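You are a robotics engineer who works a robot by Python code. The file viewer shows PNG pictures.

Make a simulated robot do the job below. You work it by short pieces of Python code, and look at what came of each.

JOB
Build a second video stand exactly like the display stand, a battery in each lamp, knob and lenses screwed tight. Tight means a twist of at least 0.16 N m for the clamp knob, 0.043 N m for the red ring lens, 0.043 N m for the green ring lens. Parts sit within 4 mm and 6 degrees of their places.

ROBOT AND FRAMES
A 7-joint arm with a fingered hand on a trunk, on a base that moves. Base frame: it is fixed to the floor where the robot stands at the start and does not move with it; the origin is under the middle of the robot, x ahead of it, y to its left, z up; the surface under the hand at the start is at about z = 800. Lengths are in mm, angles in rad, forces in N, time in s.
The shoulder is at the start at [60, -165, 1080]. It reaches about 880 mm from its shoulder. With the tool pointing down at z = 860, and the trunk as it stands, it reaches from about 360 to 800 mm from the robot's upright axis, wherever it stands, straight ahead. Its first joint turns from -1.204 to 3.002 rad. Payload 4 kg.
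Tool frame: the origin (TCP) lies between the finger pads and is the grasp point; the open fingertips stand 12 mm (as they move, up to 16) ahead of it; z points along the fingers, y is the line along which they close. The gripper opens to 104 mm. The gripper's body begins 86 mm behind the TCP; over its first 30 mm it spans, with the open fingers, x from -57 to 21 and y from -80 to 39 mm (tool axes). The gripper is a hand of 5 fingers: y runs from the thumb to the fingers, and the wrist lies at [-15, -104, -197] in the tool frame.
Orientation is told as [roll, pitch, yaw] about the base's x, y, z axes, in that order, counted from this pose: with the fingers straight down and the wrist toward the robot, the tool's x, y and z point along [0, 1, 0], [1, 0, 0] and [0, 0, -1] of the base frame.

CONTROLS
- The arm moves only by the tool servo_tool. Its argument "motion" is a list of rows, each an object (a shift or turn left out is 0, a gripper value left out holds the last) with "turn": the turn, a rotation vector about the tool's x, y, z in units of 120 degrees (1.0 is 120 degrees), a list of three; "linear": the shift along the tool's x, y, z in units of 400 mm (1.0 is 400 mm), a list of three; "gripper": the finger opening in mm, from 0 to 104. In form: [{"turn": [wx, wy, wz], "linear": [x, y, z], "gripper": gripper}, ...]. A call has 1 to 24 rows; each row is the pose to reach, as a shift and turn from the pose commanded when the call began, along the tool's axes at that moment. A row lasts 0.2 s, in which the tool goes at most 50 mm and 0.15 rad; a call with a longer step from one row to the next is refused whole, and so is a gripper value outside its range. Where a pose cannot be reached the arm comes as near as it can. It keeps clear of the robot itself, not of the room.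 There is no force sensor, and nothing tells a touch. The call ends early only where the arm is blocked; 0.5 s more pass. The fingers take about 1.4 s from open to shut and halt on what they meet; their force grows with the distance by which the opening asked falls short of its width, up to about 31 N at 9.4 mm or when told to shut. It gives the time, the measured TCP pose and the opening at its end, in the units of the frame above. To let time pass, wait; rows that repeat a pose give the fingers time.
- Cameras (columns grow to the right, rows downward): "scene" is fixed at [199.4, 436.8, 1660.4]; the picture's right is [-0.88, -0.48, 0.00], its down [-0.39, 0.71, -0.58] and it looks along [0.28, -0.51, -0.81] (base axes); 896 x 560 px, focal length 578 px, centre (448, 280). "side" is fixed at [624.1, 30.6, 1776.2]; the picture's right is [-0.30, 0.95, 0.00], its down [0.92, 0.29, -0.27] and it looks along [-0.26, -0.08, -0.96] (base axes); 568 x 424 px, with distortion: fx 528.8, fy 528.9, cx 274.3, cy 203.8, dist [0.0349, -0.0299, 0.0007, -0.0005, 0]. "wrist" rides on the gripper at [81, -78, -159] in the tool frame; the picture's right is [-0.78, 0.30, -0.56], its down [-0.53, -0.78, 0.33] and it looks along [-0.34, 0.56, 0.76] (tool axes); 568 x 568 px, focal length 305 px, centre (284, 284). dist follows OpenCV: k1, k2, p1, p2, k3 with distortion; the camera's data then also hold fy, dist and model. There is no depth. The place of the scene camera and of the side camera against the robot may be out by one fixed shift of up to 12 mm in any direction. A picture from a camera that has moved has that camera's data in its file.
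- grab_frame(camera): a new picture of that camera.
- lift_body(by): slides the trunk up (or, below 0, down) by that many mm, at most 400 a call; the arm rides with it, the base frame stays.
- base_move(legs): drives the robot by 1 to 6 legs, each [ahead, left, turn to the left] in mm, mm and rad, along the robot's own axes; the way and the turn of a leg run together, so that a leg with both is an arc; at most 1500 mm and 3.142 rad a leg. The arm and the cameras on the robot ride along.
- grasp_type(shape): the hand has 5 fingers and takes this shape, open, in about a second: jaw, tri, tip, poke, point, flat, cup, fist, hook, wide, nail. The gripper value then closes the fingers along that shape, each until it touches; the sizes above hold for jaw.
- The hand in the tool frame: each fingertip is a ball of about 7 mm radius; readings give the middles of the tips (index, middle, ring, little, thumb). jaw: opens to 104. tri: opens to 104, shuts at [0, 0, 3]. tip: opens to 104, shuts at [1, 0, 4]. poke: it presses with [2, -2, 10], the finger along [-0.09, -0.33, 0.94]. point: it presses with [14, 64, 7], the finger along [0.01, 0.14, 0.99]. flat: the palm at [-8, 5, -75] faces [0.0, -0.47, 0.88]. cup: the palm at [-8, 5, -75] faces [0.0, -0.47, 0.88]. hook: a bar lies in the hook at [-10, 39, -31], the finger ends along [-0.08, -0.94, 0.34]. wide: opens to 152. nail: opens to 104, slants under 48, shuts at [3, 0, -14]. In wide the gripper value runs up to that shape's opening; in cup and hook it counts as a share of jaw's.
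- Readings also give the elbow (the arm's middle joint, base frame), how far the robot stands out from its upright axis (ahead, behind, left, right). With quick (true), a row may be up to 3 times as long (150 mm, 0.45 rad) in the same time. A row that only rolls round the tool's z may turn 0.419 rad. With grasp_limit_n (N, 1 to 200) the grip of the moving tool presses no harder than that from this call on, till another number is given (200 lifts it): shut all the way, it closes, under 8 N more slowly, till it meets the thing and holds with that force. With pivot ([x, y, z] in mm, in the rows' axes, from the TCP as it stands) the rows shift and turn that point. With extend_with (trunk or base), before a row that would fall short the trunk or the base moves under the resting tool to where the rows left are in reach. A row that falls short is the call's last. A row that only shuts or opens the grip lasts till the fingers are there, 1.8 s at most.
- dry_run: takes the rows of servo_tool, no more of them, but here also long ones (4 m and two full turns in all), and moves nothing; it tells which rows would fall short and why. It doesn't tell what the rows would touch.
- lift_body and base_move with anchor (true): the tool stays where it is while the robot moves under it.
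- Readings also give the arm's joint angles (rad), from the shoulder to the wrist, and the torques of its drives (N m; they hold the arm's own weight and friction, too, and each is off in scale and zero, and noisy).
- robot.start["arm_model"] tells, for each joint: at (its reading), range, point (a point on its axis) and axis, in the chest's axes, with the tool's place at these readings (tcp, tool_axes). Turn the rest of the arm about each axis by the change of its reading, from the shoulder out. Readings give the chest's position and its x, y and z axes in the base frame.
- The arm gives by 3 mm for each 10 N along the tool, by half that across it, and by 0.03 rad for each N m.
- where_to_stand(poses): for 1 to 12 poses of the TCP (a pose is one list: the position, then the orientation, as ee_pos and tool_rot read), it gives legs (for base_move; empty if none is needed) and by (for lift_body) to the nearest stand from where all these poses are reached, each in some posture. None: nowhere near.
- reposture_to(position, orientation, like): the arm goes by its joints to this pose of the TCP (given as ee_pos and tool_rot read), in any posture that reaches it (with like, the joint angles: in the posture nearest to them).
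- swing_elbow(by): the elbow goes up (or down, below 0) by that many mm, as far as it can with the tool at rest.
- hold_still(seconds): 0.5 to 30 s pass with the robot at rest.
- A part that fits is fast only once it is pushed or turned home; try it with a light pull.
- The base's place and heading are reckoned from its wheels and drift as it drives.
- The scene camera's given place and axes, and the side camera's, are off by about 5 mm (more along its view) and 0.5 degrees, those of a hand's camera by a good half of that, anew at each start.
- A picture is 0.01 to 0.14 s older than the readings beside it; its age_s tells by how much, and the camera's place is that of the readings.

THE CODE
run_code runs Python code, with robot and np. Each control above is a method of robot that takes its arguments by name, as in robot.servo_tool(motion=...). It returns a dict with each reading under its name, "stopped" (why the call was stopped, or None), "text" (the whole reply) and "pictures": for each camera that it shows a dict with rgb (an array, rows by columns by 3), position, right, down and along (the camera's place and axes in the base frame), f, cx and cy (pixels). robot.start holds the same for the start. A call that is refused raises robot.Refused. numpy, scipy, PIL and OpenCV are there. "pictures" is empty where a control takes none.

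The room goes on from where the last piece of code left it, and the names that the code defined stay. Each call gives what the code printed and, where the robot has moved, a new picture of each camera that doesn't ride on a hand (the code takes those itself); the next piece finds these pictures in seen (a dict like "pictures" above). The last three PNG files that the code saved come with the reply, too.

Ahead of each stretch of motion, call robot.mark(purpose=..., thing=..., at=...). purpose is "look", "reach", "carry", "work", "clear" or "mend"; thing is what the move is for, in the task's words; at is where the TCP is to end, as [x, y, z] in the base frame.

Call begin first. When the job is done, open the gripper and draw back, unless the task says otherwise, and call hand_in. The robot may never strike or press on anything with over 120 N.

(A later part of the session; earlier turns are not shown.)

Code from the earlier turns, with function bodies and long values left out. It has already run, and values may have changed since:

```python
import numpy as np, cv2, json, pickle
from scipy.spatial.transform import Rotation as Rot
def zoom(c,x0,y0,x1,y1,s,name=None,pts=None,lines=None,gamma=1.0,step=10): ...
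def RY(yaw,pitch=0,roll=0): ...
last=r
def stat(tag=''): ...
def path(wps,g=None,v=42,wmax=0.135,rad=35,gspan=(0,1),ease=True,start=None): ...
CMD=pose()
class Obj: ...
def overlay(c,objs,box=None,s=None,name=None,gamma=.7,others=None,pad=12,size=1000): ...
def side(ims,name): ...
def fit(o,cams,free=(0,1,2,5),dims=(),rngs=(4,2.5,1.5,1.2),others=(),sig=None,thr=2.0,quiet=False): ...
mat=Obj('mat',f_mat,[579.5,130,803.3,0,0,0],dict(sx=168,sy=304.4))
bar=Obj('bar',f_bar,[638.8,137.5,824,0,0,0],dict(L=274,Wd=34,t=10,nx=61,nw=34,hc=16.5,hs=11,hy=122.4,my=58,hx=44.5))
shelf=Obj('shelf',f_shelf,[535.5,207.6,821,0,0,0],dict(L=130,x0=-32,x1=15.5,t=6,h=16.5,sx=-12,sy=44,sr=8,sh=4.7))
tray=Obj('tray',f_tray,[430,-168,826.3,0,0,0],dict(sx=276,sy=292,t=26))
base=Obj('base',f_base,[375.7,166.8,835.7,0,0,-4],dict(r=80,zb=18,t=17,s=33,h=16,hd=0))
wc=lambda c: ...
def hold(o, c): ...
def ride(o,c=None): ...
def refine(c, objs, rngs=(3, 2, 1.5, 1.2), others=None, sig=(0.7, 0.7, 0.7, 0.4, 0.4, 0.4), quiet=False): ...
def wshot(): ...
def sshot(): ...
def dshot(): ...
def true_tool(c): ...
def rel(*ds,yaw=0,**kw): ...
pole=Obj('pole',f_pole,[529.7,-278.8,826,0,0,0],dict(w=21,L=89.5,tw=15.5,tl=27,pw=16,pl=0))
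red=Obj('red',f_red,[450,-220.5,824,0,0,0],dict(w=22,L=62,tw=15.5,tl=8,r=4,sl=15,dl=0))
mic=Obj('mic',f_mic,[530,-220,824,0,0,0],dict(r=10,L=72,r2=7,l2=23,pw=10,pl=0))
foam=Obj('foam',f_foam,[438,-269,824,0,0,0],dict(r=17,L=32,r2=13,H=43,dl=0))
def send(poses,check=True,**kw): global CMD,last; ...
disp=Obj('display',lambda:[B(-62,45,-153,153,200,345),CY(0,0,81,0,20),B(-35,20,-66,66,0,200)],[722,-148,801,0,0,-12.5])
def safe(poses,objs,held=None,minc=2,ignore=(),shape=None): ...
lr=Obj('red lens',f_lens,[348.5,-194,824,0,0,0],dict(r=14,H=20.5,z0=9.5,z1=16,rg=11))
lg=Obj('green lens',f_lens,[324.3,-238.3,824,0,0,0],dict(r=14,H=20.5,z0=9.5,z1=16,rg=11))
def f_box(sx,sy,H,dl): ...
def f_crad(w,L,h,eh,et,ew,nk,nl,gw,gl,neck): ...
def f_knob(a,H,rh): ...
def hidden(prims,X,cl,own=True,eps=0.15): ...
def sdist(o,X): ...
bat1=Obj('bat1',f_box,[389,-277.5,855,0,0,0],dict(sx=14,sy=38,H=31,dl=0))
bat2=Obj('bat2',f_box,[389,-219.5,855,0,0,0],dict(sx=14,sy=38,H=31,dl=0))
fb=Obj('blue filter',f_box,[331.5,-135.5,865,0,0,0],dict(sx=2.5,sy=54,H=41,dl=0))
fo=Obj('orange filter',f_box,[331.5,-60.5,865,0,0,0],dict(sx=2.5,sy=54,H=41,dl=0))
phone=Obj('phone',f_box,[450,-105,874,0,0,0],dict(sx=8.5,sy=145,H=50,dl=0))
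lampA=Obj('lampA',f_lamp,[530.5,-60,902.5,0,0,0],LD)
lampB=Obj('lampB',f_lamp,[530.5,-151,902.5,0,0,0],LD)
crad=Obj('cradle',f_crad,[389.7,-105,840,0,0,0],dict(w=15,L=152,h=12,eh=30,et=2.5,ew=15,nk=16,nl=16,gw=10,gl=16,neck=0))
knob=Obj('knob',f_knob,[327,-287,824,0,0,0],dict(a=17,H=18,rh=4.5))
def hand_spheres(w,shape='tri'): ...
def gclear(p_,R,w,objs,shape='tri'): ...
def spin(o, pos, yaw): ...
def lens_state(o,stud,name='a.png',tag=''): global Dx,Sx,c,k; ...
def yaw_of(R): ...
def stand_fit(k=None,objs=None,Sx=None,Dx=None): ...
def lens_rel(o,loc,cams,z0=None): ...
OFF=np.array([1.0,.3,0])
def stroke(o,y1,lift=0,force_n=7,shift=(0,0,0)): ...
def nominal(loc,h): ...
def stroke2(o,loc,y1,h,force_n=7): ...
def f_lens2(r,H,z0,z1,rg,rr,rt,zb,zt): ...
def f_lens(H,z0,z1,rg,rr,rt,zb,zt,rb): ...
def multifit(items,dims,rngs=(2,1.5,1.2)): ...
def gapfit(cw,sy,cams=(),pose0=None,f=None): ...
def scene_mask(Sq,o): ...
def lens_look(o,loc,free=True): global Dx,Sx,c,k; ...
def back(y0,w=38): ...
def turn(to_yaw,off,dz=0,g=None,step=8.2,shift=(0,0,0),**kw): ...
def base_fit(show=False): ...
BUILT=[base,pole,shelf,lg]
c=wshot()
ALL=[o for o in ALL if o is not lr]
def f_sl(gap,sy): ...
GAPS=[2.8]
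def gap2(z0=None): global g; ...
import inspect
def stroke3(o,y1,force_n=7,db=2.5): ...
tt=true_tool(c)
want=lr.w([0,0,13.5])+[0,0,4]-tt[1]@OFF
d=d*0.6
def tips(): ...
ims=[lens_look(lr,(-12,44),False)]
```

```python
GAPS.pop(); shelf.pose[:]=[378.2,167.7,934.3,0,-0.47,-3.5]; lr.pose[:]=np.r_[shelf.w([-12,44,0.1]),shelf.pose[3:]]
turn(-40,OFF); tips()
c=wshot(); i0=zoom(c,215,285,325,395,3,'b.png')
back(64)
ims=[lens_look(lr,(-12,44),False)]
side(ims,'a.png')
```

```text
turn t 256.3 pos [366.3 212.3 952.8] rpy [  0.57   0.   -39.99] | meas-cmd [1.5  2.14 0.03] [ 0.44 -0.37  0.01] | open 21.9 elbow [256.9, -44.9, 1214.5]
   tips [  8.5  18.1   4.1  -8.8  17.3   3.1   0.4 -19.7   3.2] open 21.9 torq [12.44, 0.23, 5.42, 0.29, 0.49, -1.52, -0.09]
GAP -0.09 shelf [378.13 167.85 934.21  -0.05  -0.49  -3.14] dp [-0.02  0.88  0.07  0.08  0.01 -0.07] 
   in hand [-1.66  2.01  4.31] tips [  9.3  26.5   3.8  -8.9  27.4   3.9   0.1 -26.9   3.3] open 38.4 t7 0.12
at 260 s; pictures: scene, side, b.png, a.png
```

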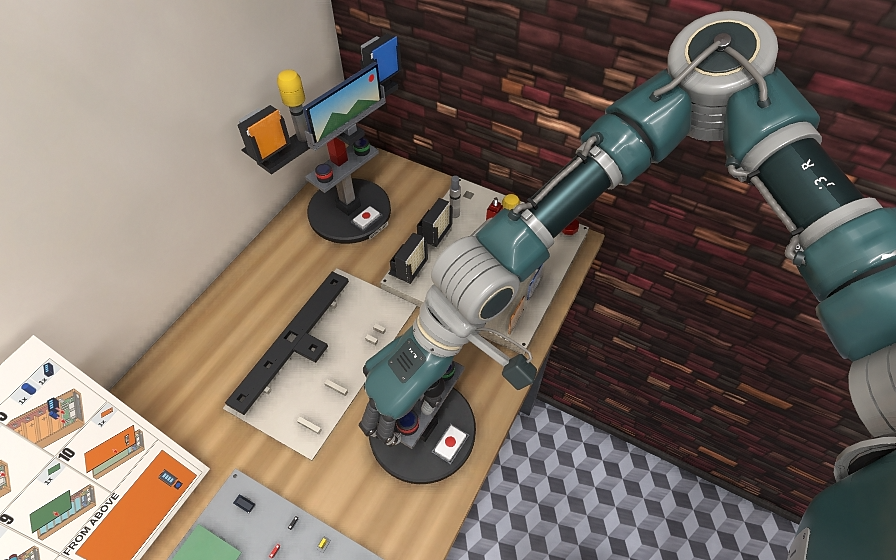

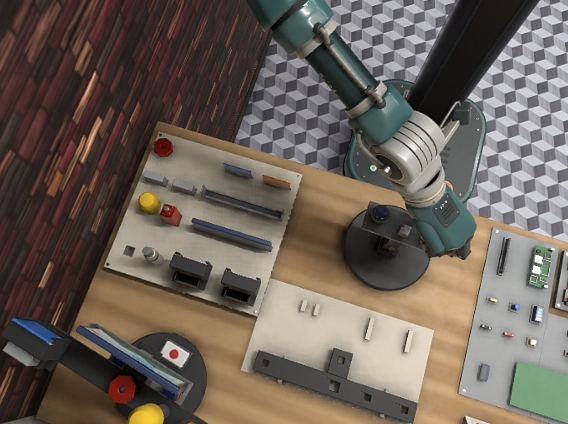

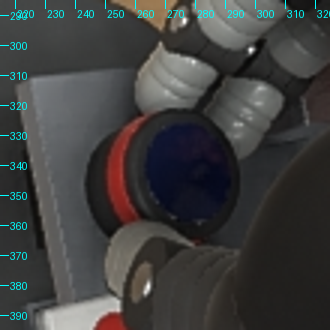

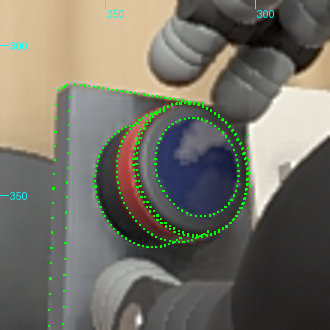

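```python
tt=true_tool(c); want=lr.w([0,0,13.5])+[0,0,4]-tt[1]@OFF; d=want-tt[0]; print(d)
d=d*0.6
send([(CMD[0]+d,CMD[1],0),(CMD[0]+d,CMD[1],0)],grasp_limit_n=8); tips()
turn(-40,OFF); tips()
c=wshot(); i0=zoom(c,215,285,325,395,3,'b.png')
back(64)
ims=[lens_look(lr,(-12,44),False)]
side(ims,'a.png')
```

```text
[ 3.13  0.37 -0.32]
   tips [  8.9  16.9   4.6  -8.9  17.6   4.5   0.2 -19.5   3.5] open 20.4 torq [14.06, -1.78, 7.51, -0.81, 0.06, 0.42, 0.16]
turn t 263.9 pos [368.3 212.3 953.1] rpy [  0.8    0.   -39.94] | meas-cmd [3.27 1.79 0.52] [ 0.61 -0.52  0.06] | open 19.5 elbow [255.3, -44.2, 1217.6]
   tips [  8.7  15.4   3.8  -8.9  18.6   4.2   0.8 -19.1   2.5] open 19.5 torq [13.07, -0.05, 5.54, -0.26, 0.41, -1.51, 0.07]
GAP -0.16 shelf [378.61 167.92 934.05  -0.09  -0.33  -4.9 ] dp [ 1.26  0.55 -0.08  0.01  0.12 -0.28] 
   in hand [-2.08  2.24  3.9 ] tips [  9.5  26.2   4.1  -8.3  25.8   3.8   0.  -26.6   3.1] open 37.2 t7 0.14
at 267 s; pictures: scene, side, b.png, a.png
```

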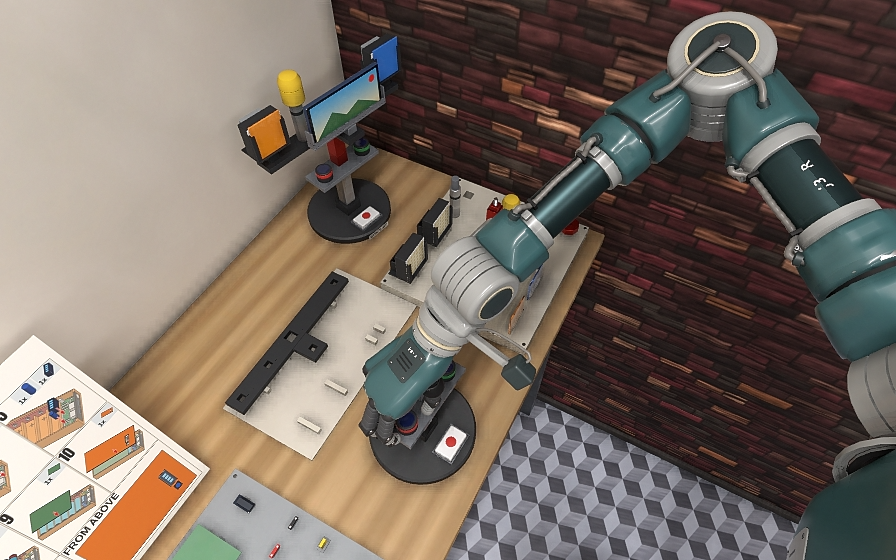

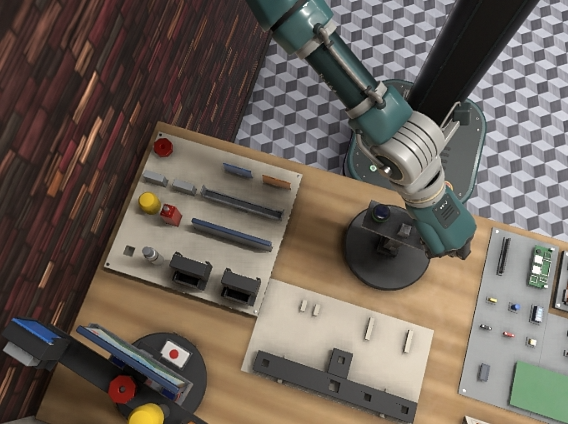

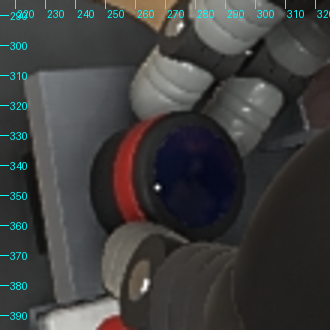

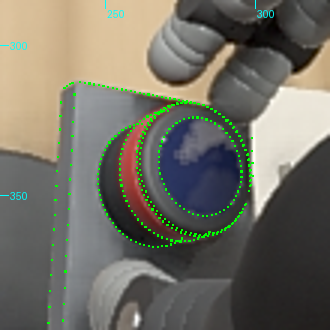

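```python
tt=true_tool(c); want=lr.w([0,0,13.5])+[0,0,4]-tt[1]@OFF; d=want-tt[0]; print(d)
d=d*0.6
send([(CMD[0]+d,CMD[1],0),(CMD[0]+d,CMD[1],0)],grasp_limit_n=13); tips()
c=wshot(); i0=zoom(c,215,285,325,395,3,'b.png')
turn(34,OFF); tips()
c=wshot(); i1=zoom(c,215,285,325,395,3,'b.png')
Sx=sshot(); Sx['cam']='scene'; Dx=dshot()
k=refine(c,[base,mat,bar],others=BUILT+[lr,mat,bar],quiet=True)
s2=Obj('sl',f_sl,shelf.pose,dict(gap=0,sy=44))
fit(s2,[k],free=(0,1,5),rngs=(5,3,2,1.5),others=[pole],sig=[.5,.5,5])
i2=overlay(k,[s2],(215,285,325,395),3)
side([i0,i1,i2],'a.png')
```

```text
[3.61 0.39 0.09]
   tips [  8.3  16.2   3.6  -9.4  18.7   5.2   0.8 -20.2   3.6] open 18.8 torq [14.08, -2.73, 7.9, -1.2, 0.1, 0.57, 0.2]
turn t 269.6 pos [366.6 214.8 952.9] rpy [ 0.23 -0.29 34.43] | meas-cmd [-0.14  4.34  0.26] [ 0.35 -0.11  0.44] | open 18.7 elbow [190.5, -141.9, 1263.3]
   tips [  8.5  15.    3.5  -8.7  21.4   4.7  -3.4 -16.    2.9] open 18.7 torq [13.16, 0.31, 6.79, -1.9, -0.54, -0.97, 0.17]
sl [376.42 167.52 934.05  -0.09  -0.33  -6.88] {'gap': 0.0, 'sy': 44.0} sd [0.07 0.05 0.09] [('wr', 542, 0.38)]
at 270 s; pictures: scene, side, b.png, a.png
```

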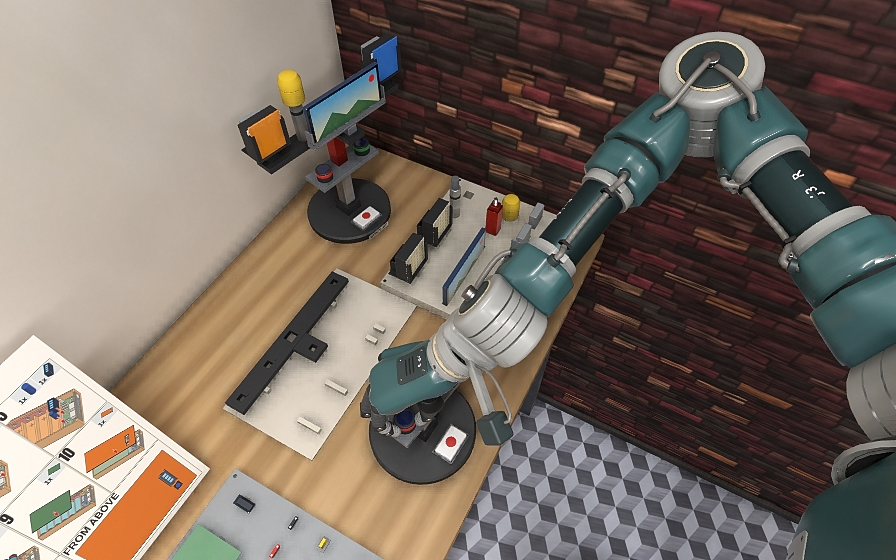

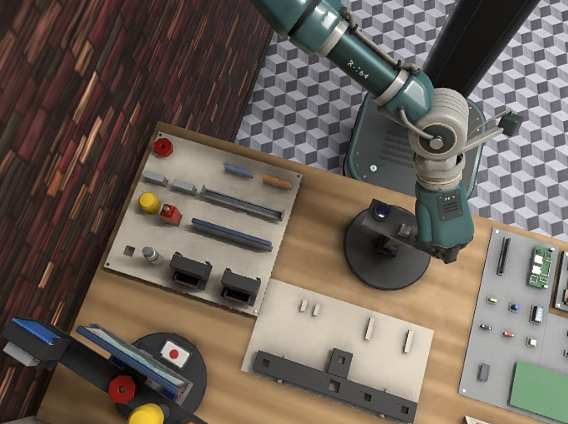

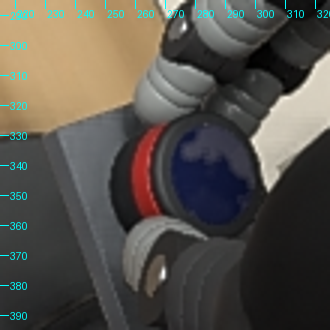

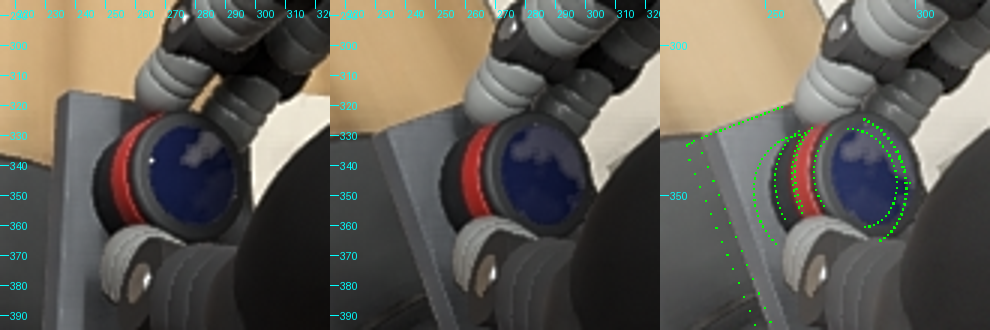

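```python
send([(CMD[0],CMD[1],34)]); tips()
c=wshot(); Sx=sshot(); Sx['cam']='scene'; Dx=dshot(); Dx['cam']='side'
k=refine(c,[base,mat,bar],others=BUILT+[lr,mat,bar])
s2=Obj('sl',f_sl,np.r_[378.4,167.8,934.2,0,-0.4,-8],dict(gap=0,sy=44))
fit(s2,[k],free=range(6),rngs=(5,3,2,1.5),others=[pole],sig=[.5,.5,.5,2,2,5])
i2=overlay(k,[s2,base,pole],(165,265,365,465),3)
b=base_fit()
side([i2,overlay(Dx,[s2,b],(335,185,455,305),5)],'a.png')
```

```text
tips [  8.5  24.1   3.5  -9.   24.6   4.2  -0.3 -25.8   3.7] open 33.9 torq [13.49, -2.12, 7.59, -0.47, -0.41, 0.31, 0.13]
dp [ 1.36  0.21 -0.31  0.23 -0.01 -0.08] [('base', 197), ('mat', 45)]
sl [378.36 167.62 934.78   0.17  -0.64  -6.92] {'gap': 0.0, 'sy': 44.0} sd [0.1  0.07 0.16 0.14 0.22 0.09] [('wr', 707, 0.25)]
base [377.72 167.99 836.27   0.     0.    -3.89] {} sd [0.1  0.12 0.28] [('sc', 262, 0.18), ('si', 136, 0.15)]
at 271 s; pictures: scene, side, a.png
```

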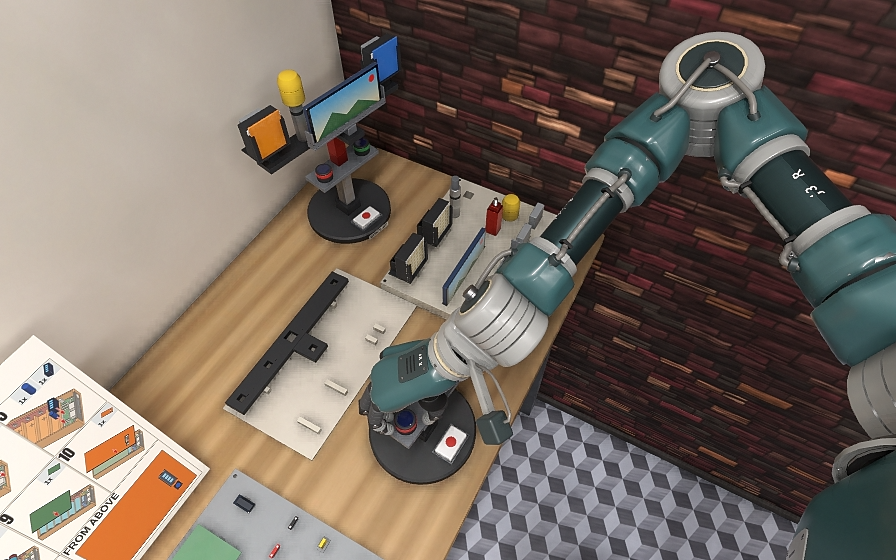

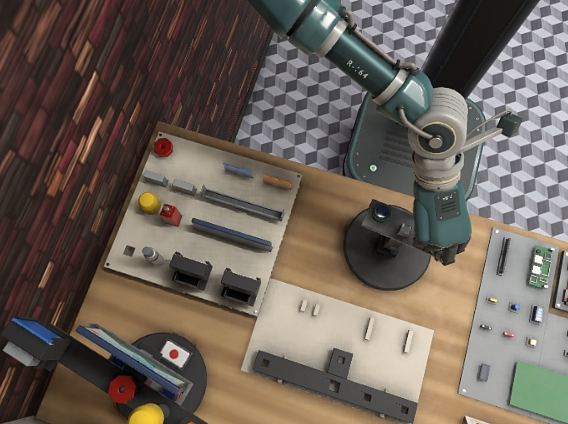

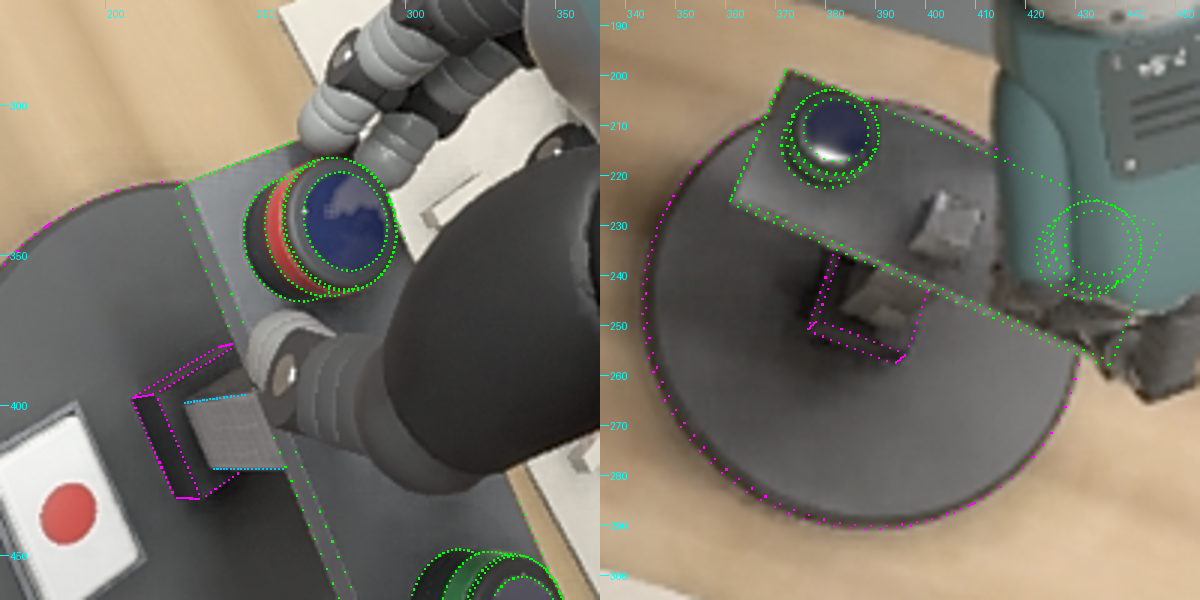

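```python
shelf.pose[:]=s2.pose; lr.pose[:]=np.r_[shelf.w([-12,44,0]),shelf.pose[3:]]; lg.pose[:]=np.r_[shelf.w([-12,-44,0]),shelf.pose[3:]]
BUILT.append(lr)
print([o.name for o in ALL],[o.name for o in BUILT])
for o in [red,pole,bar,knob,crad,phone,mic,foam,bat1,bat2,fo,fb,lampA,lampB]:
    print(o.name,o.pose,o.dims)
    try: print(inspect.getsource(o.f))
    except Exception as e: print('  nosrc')
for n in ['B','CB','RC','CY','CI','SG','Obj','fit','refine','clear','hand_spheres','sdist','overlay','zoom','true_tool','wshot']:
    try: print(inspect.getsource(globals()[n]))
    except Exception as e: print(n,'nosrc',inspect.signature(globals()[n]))
```

```text
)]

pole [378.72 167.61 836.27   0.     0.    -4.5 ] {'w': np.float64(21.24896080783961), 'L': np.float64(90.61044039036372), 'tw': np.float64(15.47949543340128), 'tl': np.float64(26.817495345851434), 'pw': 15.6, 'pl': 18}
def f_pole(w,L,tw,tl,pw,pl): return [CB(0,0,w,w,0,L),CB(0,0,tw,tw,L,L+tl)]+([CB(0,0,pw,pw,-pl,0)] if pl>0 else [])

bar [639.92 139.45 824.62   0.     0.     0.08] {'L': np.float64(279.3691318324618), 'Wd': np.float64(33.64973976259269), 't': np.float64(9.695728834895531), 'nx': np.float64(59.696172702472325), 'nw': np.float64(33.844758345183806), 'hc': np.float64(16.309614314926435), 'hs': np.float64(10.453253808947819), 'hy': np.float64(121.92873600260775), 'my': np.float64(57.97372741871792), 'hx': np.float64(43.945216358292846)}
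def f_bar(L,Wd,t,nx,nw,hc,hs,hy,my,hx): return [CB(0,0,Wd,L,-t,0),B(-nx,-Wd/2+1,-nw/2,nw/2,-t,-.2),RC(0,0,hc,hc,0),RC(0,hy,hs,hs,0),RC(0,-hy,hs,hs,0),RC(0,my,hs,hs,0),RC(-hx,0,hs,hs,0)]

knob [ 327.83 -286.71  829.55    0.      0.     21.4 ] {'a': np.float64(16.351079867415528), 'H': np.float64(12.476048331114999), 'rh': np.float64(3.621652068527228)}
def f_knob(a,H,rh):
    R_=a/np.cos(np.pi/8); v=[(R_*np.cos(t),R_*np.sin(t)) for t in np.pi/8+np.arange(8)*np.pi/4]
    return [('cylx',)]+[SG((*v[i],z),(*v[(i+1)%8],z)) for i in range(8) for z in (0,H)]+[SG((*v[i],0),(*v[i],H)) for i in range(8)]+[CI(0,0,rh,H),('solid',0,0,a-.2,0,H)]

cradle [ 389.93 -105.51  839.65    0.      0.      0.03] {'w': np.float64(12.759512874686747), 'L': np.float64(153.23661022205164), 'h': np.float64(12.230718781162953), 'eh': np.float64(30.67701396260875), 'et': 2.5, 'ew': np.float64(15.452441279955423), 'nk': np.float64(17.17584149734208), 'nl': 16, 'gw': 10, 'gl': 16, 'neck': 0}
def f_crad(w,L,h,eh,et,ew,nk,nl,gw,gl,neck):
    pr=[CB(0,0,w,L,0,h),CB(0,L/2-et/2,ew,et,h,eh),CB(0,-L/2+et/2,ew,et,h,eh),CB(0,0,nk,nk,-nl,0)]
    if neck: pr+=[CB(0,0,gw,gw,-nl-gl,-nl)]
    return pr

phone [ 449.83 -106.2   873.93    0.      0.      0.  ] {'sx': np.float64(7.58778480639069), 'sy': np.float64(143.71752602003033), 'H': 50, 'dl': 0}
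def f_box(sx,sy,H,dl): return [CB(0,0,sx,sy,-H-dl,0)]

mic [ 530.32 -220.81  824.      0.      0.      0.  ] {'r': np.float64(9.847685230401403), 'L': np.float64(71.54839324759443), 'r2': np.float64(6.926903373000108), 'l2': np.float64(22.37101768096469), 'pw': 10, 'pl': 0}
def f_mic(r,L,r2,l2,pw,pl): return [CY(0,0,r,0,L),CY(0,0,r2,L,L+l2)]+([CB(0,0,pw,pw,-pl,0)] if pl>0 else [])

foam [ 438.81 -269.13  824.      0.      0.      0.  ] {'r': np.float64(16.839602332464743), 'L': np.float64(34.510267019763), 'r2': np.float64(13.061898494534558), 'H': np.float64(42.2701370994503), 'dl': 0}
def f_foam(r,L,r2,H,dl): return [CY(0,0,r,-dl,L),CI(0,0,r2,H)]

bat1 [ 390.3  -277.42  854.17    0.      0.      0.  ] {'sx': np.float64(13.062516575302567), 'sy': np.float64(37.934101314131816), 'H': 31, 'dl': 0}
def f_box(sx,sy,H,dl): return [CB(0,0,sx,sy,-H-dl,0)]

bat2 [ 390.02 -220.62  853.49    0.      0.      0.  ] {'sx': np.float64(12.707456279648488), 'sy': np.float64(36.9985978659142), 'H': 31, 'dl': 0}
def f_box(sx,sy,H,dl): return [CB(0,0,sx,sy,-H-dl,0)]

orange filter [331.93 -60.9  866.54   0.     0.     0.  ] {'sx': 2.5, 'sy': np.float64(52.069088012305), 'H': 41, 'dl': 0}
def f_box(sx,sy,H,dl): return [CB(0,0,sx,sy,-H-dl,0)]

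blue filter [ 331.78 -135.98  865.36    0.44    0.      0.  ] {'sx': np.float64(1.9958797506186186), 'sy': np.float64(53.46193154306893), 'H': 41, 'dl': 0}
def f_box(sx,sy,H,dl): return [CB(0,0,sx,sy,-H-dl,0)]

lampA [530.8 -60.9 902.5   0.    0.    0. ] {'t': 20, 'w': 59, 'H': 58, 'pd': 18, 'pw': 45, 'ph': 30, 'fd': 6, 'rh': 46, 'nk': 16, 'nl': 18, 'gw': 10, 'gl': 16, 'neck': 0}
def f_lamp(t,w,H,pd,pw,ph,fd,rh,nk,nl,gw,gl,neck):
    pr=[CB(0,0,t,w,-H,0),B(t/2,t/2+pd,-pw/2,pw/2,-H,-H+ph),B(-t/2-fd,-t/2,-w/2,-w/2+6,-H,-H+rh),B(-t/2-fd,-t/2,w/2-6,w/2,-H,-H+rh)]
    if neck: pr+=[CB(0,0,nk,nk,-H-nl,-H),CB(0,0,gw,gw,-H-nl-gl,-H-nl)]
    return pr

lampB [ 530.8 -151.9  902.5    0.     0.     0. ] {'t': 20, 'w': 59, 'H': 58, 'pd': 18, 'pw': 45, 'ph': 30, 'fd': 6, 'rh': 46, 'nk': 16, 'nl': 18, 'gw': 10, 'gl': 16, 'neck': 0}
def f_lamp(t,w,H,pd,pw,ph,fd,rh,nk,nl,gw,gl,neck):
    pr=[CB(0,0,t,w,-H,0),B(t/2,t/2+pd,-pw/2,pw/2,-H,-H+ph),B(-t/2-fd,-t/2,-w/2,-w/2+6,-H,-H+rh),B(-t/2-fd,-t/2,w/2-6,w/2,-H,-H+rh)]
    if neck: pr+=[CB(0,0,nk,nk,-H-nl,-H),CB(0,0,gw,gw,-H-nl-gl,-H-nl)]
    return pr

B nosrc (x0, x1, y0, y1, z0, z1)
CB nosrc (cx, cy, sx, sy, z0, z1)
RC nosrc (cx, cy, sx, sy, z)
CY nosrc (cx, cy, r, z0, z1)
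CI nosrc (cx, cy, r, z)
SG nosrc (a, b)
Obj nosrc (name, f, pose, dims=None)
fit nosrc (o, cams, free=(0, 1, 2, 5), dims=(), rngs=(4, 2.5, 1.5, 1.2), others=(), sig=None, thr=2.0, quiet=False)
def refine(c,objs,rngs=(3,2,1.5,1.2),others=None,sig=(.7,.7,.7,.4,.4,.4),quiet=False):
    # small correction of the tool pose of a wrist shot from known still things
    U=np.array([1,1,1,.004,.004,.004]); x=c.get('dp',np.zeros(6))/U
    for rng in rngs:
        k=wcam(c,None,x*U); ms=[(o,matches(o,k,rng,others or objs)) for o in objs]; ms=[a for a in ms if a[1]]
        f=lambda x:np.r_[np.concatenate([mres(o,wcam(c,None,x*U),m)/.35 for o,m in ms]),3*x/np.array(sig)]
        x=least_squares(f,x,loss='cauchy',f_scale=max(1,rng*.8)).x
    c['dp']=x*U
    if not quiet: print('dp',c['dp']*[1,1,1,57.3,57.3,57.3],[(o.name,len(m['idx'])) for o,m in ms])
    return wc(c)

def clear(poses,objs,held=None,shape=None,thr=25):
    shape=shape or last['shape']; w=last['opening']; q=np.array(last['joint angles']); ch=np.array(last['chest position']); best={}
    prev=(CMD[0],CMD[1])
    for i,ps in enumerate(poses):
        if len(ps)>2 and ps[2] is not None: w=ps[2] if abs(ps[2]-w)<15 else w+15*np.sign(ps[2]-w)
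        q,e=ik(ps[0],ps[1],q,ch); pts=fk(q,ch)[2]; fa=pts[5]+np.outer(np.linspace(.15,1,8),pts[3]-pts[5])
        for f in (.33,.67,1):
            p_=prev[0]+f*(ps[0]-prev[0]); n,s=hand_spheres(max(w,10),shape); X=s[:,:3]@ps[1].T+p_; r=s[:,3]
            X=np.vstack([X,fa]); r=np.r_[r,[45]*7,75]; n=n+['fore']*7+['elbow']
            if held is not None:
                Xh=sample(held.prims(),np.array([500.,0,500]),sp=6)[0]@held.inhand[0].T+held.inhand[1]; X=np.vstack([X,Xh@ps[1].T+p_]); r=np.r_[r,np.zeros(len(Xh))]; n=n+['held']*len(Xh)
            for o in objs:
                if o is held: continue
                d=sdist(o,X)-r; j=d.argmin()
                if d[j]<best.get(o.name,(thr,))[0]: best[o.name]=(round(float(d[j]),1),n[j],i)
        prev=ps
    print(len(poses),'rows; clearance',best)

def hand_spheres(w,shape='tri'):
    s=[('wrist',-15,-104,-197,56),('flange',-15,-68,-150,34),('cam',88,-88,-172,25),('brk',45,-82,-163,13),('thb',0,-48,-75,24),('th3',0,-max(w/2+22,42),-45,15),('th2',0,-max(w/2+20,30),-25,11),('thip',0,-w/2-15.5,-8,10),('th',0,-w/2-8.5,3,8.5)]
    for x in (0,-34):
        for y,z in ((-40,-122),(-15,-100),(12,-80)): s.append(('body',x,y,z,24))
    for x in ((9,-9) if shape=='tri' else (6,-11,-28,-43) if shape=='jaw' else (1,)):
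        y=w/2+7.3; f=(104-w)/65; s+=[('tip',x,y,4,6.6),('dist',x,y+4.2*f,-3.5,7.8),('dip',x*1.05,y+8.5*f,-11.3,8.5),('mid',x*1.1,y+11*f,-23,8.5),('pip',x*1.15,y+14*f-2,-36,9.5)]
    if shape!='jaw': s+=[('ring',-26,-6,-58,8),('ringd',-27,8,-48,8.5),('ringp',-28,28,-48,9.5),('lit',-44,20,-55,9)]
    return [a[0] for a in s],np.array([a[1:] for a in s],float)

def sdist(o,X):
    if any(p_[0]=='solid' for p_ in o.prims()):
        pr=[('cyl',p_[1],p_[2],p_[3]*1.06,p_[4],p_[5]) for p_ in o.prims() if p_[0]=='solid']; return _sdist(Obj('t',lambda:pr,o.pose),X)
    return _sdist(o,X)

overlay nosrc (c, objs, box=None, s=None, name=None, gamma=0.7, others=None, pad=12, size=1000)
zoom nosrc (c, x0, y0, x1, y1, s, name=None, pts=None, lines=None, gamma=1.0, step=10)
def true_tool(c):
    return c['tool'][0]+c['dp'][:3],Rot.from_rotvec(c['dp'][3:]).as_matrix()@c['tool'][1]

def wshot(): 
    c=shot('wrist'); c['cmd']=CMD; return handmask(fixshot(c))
at 271 s; pictures: none, as the robot has not moved
```

```python
print([o.name for o in ALL],[o.name for o in BUILT])
print(red.name,red.pose,red.dims); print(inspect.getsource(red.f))
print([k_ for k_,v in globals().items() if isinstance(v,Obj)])
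print(disp.prims(),disp.pose)
zoom(Sx,225,25,425,250,4,'a.png',gamma=.8)
zoom(Dx,90,110,310,325,4,'b.png',gamma=.8)
```

```text
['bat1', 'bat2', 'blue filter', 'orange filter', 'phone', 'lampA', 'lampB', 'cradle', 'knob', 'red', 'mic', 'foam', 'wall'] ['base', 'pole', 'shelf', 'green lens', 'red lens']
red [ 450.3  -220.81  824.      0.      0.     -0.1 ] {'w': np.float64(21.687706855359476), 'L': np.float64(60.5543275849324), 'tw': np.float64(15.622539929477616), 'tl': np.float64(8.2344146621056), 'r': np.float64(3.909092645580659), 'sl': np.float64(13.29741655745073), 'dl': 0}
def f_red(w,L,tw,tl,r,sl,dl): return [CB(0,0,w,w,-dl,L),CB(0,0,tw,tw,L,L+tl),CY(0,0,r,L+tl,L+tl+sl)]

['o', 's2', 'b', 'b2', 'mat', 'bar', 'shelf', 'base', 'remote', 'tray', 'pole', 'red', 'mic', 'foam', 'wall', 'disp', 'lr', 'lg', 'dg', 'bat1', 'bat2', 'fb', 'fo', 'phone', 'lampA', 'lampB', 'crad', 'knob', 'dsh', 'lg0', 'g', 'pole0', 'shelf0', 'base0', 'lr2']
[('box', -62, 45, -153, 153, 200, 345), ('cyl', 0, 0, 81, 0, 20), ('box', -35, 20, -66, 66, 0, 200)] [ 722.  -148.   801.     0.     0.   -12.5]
at 271 s; pictures: a.png, b.png
```

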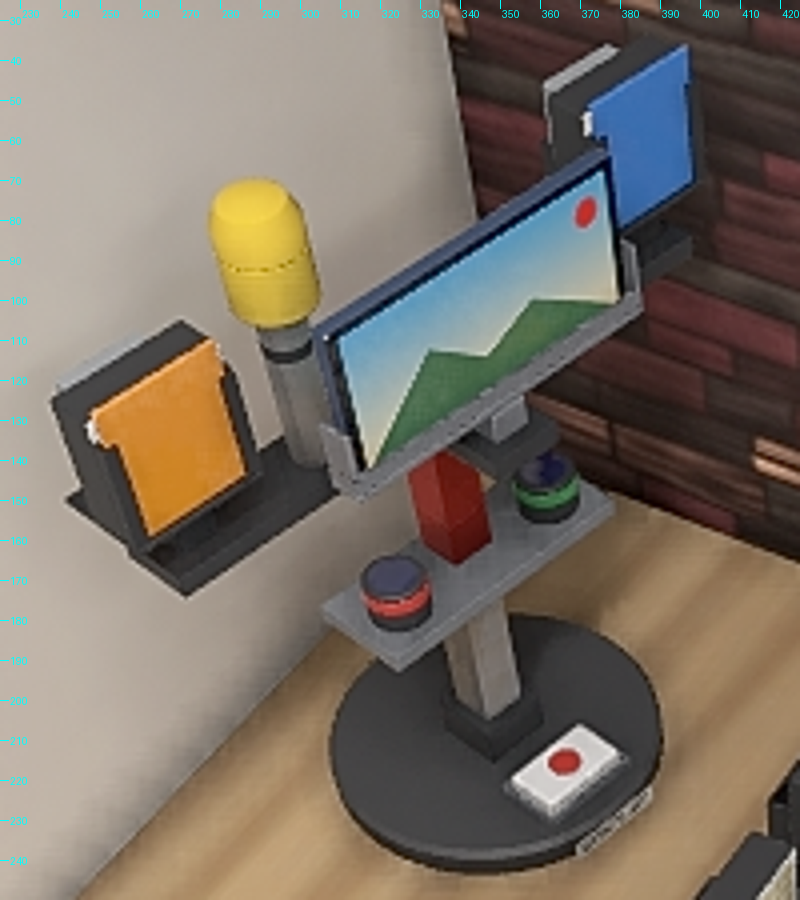

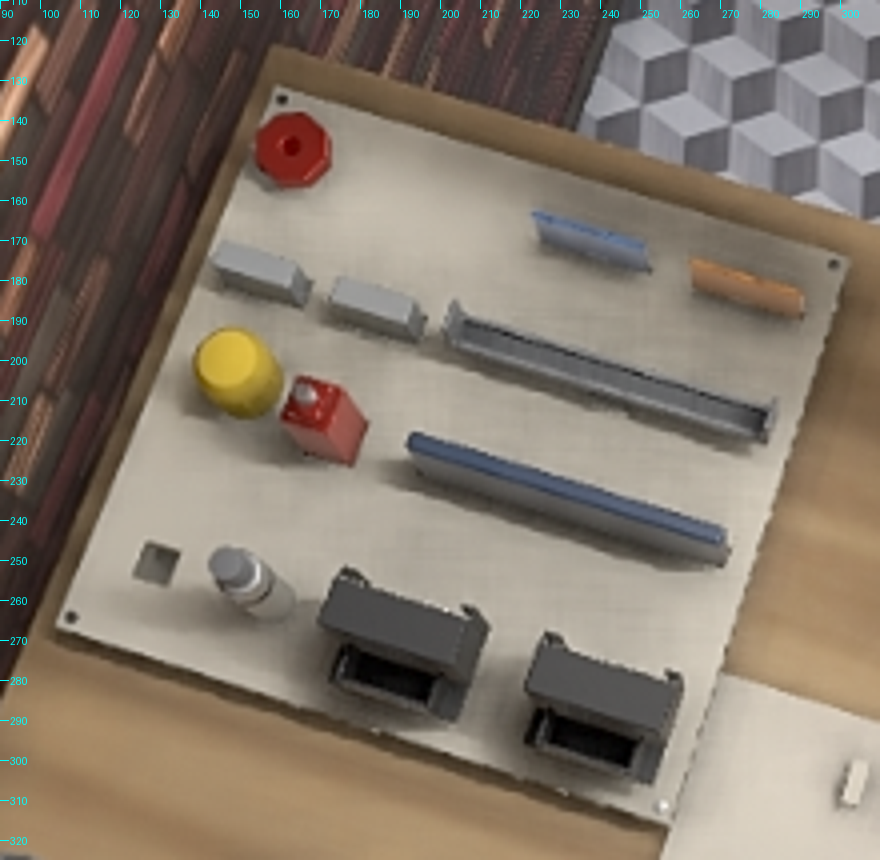

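```python
p0=CMD[0].copy(); G=np.array([450.3+1.5,-220.8,873.])
ps=path([(p0+[0,0,55],CMD[1]),(np.array([440,-150,1000.]),RY(0)),(G+[0,0,85],RY(0)),(G+[0,0,42],RY(0))],g=42)
safe(ps,ALL+BUILT+[disp],minc=1,ignore=('red lens',))
robot.mark(purpose='reach',thing='red upper pole',at=G.tolist())
send(ps); stat()
c=wshot(); k=refine(c,[red,foam,mic,bat1,bat2,phone,crad],others=ALL)
print(true_tool(c)[0],CMD[0], np.degrees(Rot.from_matrix(true_tool(c)[1]@CMD[1].T).as_rotvec()))
overlay(k,[red,foam,mic,bat1,bat2,phone,crad,knob],(100,200,420,520),3,'a.png')
```

```text
15 rows; clearance {'shelf': (14.1, 'tip', 0), 'red lens': (4.0, 'tip', 0), 'red': (16.3, 'th', 14)}
 t 275.1 pos [ 450.2 -220.2  914.7] rpy [ 0.11  0.06 -0.06] | meas-cmd [-1.6  0.6 -0.3] [ 0.11  0.06 -0.06] | open 40.5 elbow [49.0, -232.3, 1238.2]
dp [-1.71  1.13 -0.07 -0.67 -1.64  0.01] [('red', 243), ('foam', 15), ('mic', 59), ('bat1', 153), ('bat2', 163), ('phone', 138), ('cradle', 102)]
[ 448.92 -218.45  914.94] [ 451.8 -220.8  915. ] [-0.52 -1.56 -0.05]
at 275 s; pictures: scene, side, a.png
```

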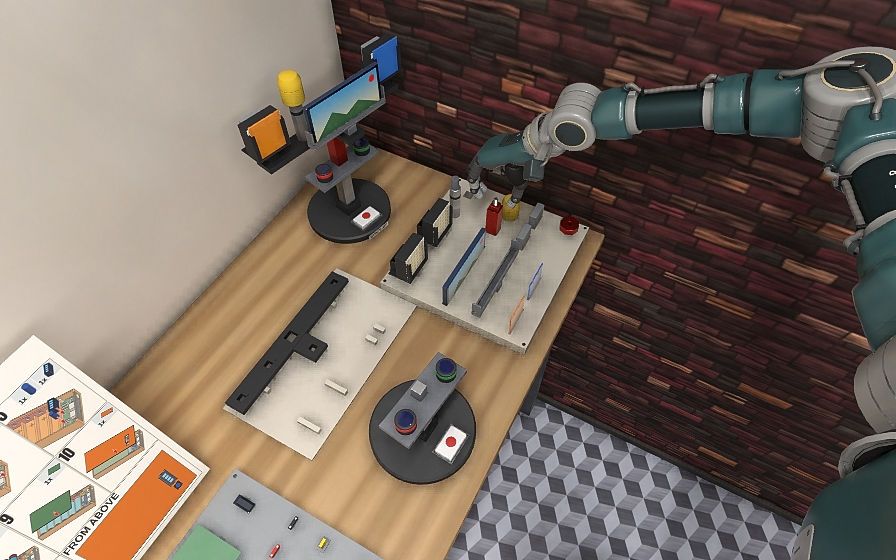

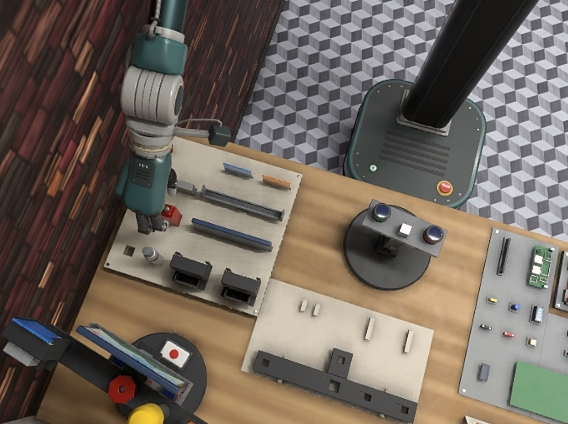

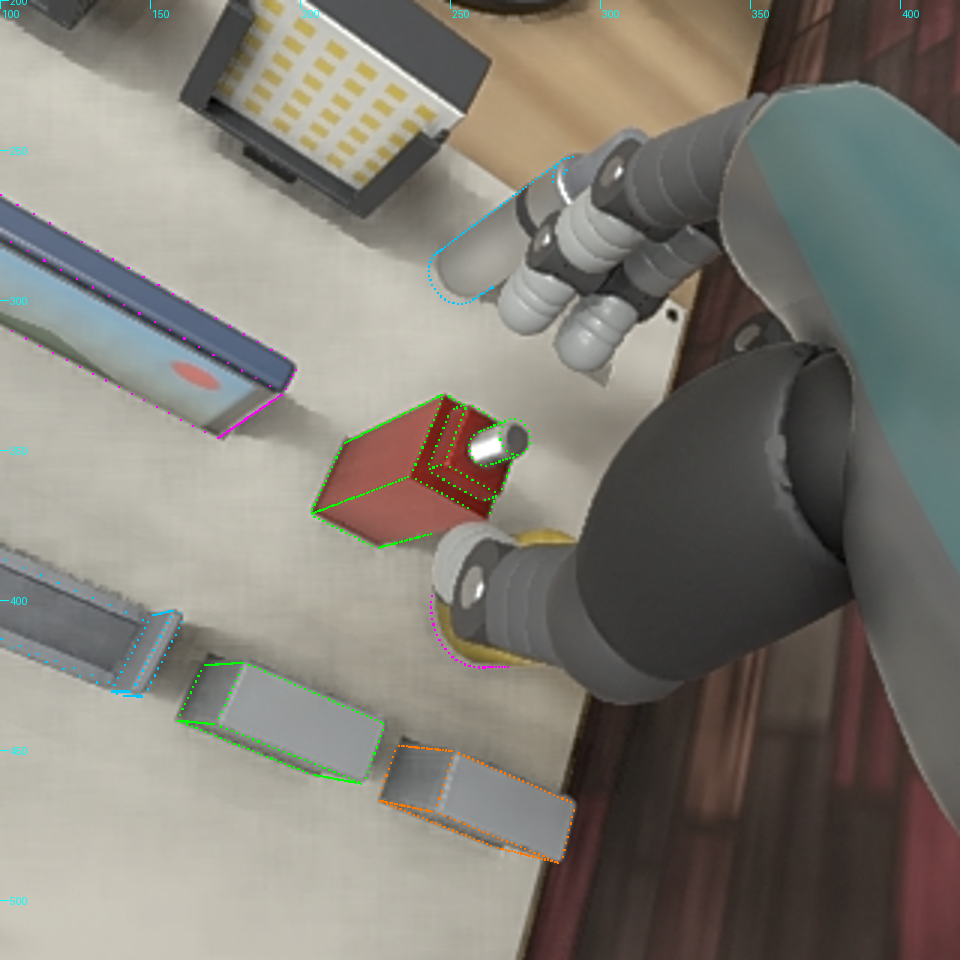

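```python
for sg in [(.7,.7,.7,.1,.1,.1),(.7,.7,.7,.4,.4,.4)]:
    c['dp']=np.zeros(6); k=refine(c,[red],others=ALL,sig=sg); tt=true_tool(c); print(tt[0], tt[1].T@(red.w([0,0,49])-tt[0]))
c['dp']=np.zeros(6); k=wc(c)
i1=overlay(k,[red,foam,mic,bat1,bat2,phone,crad,knob,tray],(20,150,420,550),2.5,'a.png')
print(c['tool'][0],last['ee_pos'])
```

```text
dp [ 0.26  0.04 -2.18 -0.   -0.   -0.  ] [('red', 243)]
[ 450.9  -219.54  912.84] [-1.38 -0.55 39.83]
dp [-0.94  1.18 -0.16 -0.75 -0.77 -0.  ] [('red', 244)]
[ 449.7  -218.4   914.85] [-1.97  0.1  41.87]
Traceback (most recent call last):
  File "code96", line 5, in <module>
    i1=overlay(k,[red,foam,mic,bat1,bat2,phone,crad,knob,tray],(20,150,420,550),2.5,'a.png')
TypeError: 'float' object cannot be interpreted as an integer
at 275 s; pictures: none, as the robot has not moved
```

```python
rel((1.2,-1.7,-20),(1.2,-1.7,-41),v=20); stat()
c=wshot()
for sg in [(.7,.7,.7,.1,.1,.1),(.7,.7,.7,.4,.4,.4)]:
    c['dp']=np.zeros(6); k=refine(c,[red],others=ALL,sig=sg); tt=true_tool(c); print(tt[0], tt[1].T@(red.w([0,0,49])-tt[0]))
overlay(k,[red,foam,mic,bat1,bat2,phone,crad,knob],(180,260,380,460),4,'a.png')
```

```text
t 276.3 pos [ 453.5 -220.5  873.5] rpy [ 0.23  0.06 -0.06] | meas-cmd [ 0.5  2.  -0.5] [ 0.23  0.06 -0.06] | open 40.5 elbow [64.2, -227.2, 1226.7]
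 t 276.3 pos [ 453.5 -220.5  873.5] rpy [ 0.23  0.06 -0.06] | meas-cmd [ 0.5  2.  -0.5] [ 0.23  0.06 -0.06] | open 40.5 elbow [64.2, -227.2, 1226.7]
dp [ 0.28 -1.34 -1.82 -0.   -0.    0.  ] [('red', 239)]
[ 454.45 -222.18  871.47] [ 1.38 -4.16 -1.52]
dp [-0.44 -0.69  0.06 -0.65 -0.66  0.  ] [('red', 245)]
[ 453.74 -221.53  873.35] [ 0.72 -3.44  0.31]
at 276 s; pictures: scene, side, a.png
```

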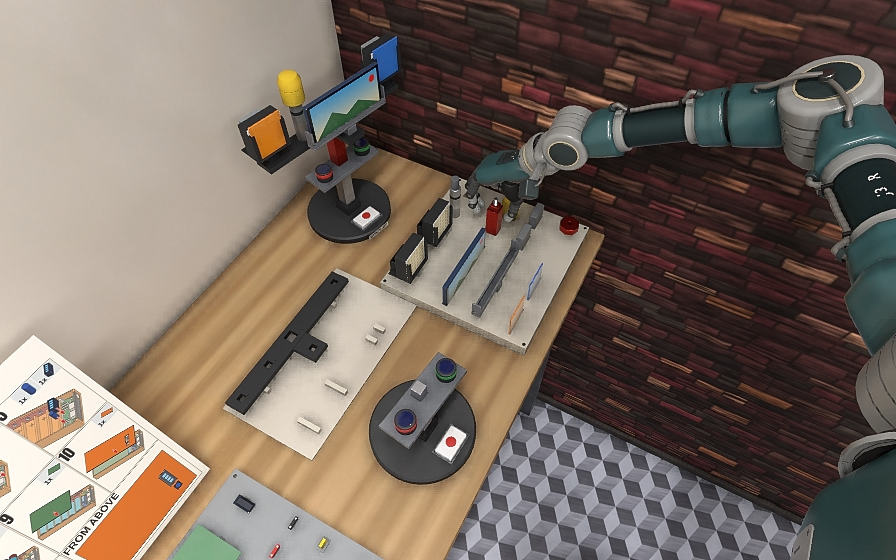

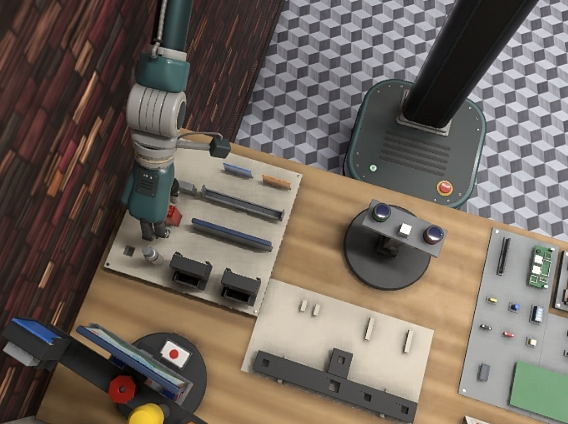

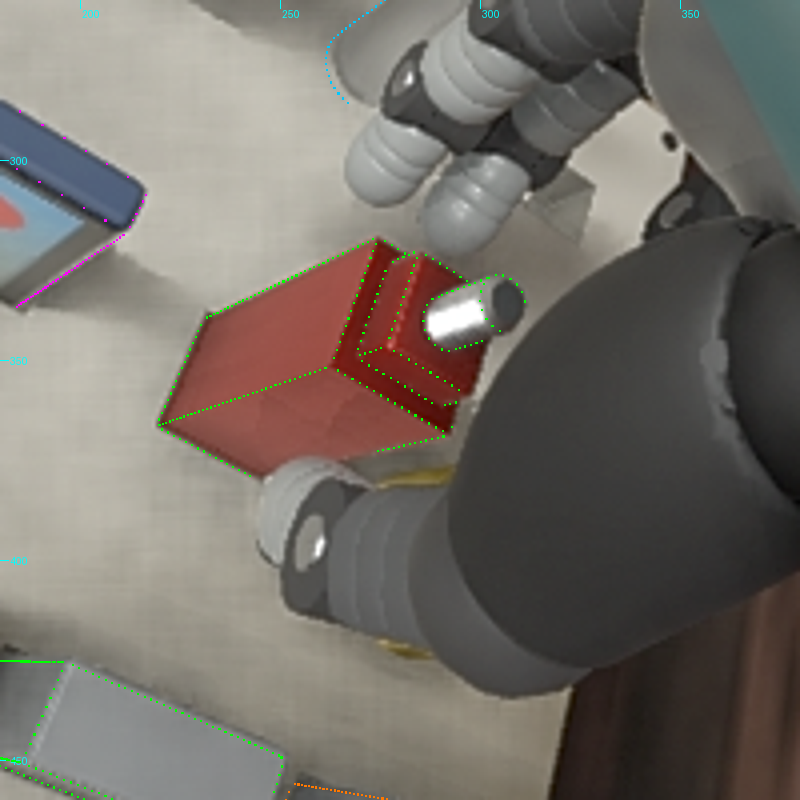

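```python
p=CMD[0]+[-1.5,0.6,0]
send([(p,CMD[1],30),(p,CMD[1],0),(p,CMD[1],0)],grasp_limit_n=12); tips()
c=wshot(); c['dp']=np.zeros(6); k=refine(c,[red],others=ALL); hold(red,c)
i1=overlay(k,[red],(200,290,340,430),4)
robot.mark(purpose='carry',thing='red upper pole',at=[378.5,167.8,1003.])
rel((0,0,10),(0,0,40),v=12); tips()
c=wshot(); Sx=sshot(); Sx['cam']='scene'; k=refine(c,[bat1,bat2,phone,mic,crad],others=ALL); ride(red,c); red.dims['dl']=20
fit(red,[k],free=range(6),dims=('dl',),rngs=(4,2.5,1.5,1.2),sig=[.7]*3+[1.5]*3+[5],others=ALL); hold(red,c)
side([i1,overlay(k,[red],(200,290,340,430),4),overlay(Sx,[red],(470,170,526,226),10)],'a.png')
```

```text
tips [  8.7  14.2   4.3  -8.9  12.    4.1   0.4 -17.5   3. ] open 16.2 torq [11.17, 0.48, 7.51, -1.4, -0.1, 0.71, 0.21]
dp [ 0.58  0.03  0.12 -0.91 -0.43  0.02] [('red', 222)]
in hand red [ 0.8  -2.93 48.18] [ 0.74  0.35 -0.1 ]
 t 279.4 pos [ 451.9 -220.8  912. ] rpy [ 0.23  0.06 -0.06] | meas-cmd [ 0.4  1.1 -2. ] [ 0.23  0.06 -0.06] | open 14.9 elbow [48.3, -231.5, 1239.2]
   tips [  8.7  14.2   4.3  -8.1  14.1   4.2   0.4 -17.5   3. ] open 14.9 torq [11.52, -0.57, 8.58, -1.21, 0.02, 0.67, 0.11]
dp [ 0.56  0.52 -0.36 -0.12 -0.1   0.17] [('bat1', 150), ('bat2', 176), ('phone', 142), ('mic', 72), ('cradle', 109)]
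red [ 450.03 -219.35  863.89    1.19   -0.28   -0.05] {'w': 21.69, 'L': 60.55, 'tw': 15.62, 'tl': 8.23, 'r': 3.91, 'sl': 13.3, 'dl': 21.12} sd [0.49 0.46 0.61 0.44 0.45 0.39 2.11] [('wr', 247, 0.18)]
in hand red [ 1.11 -2.49 48.27] [ 1.08 -0.24 -0.12]
at 279 s; pictures: scene, side, a.png
```

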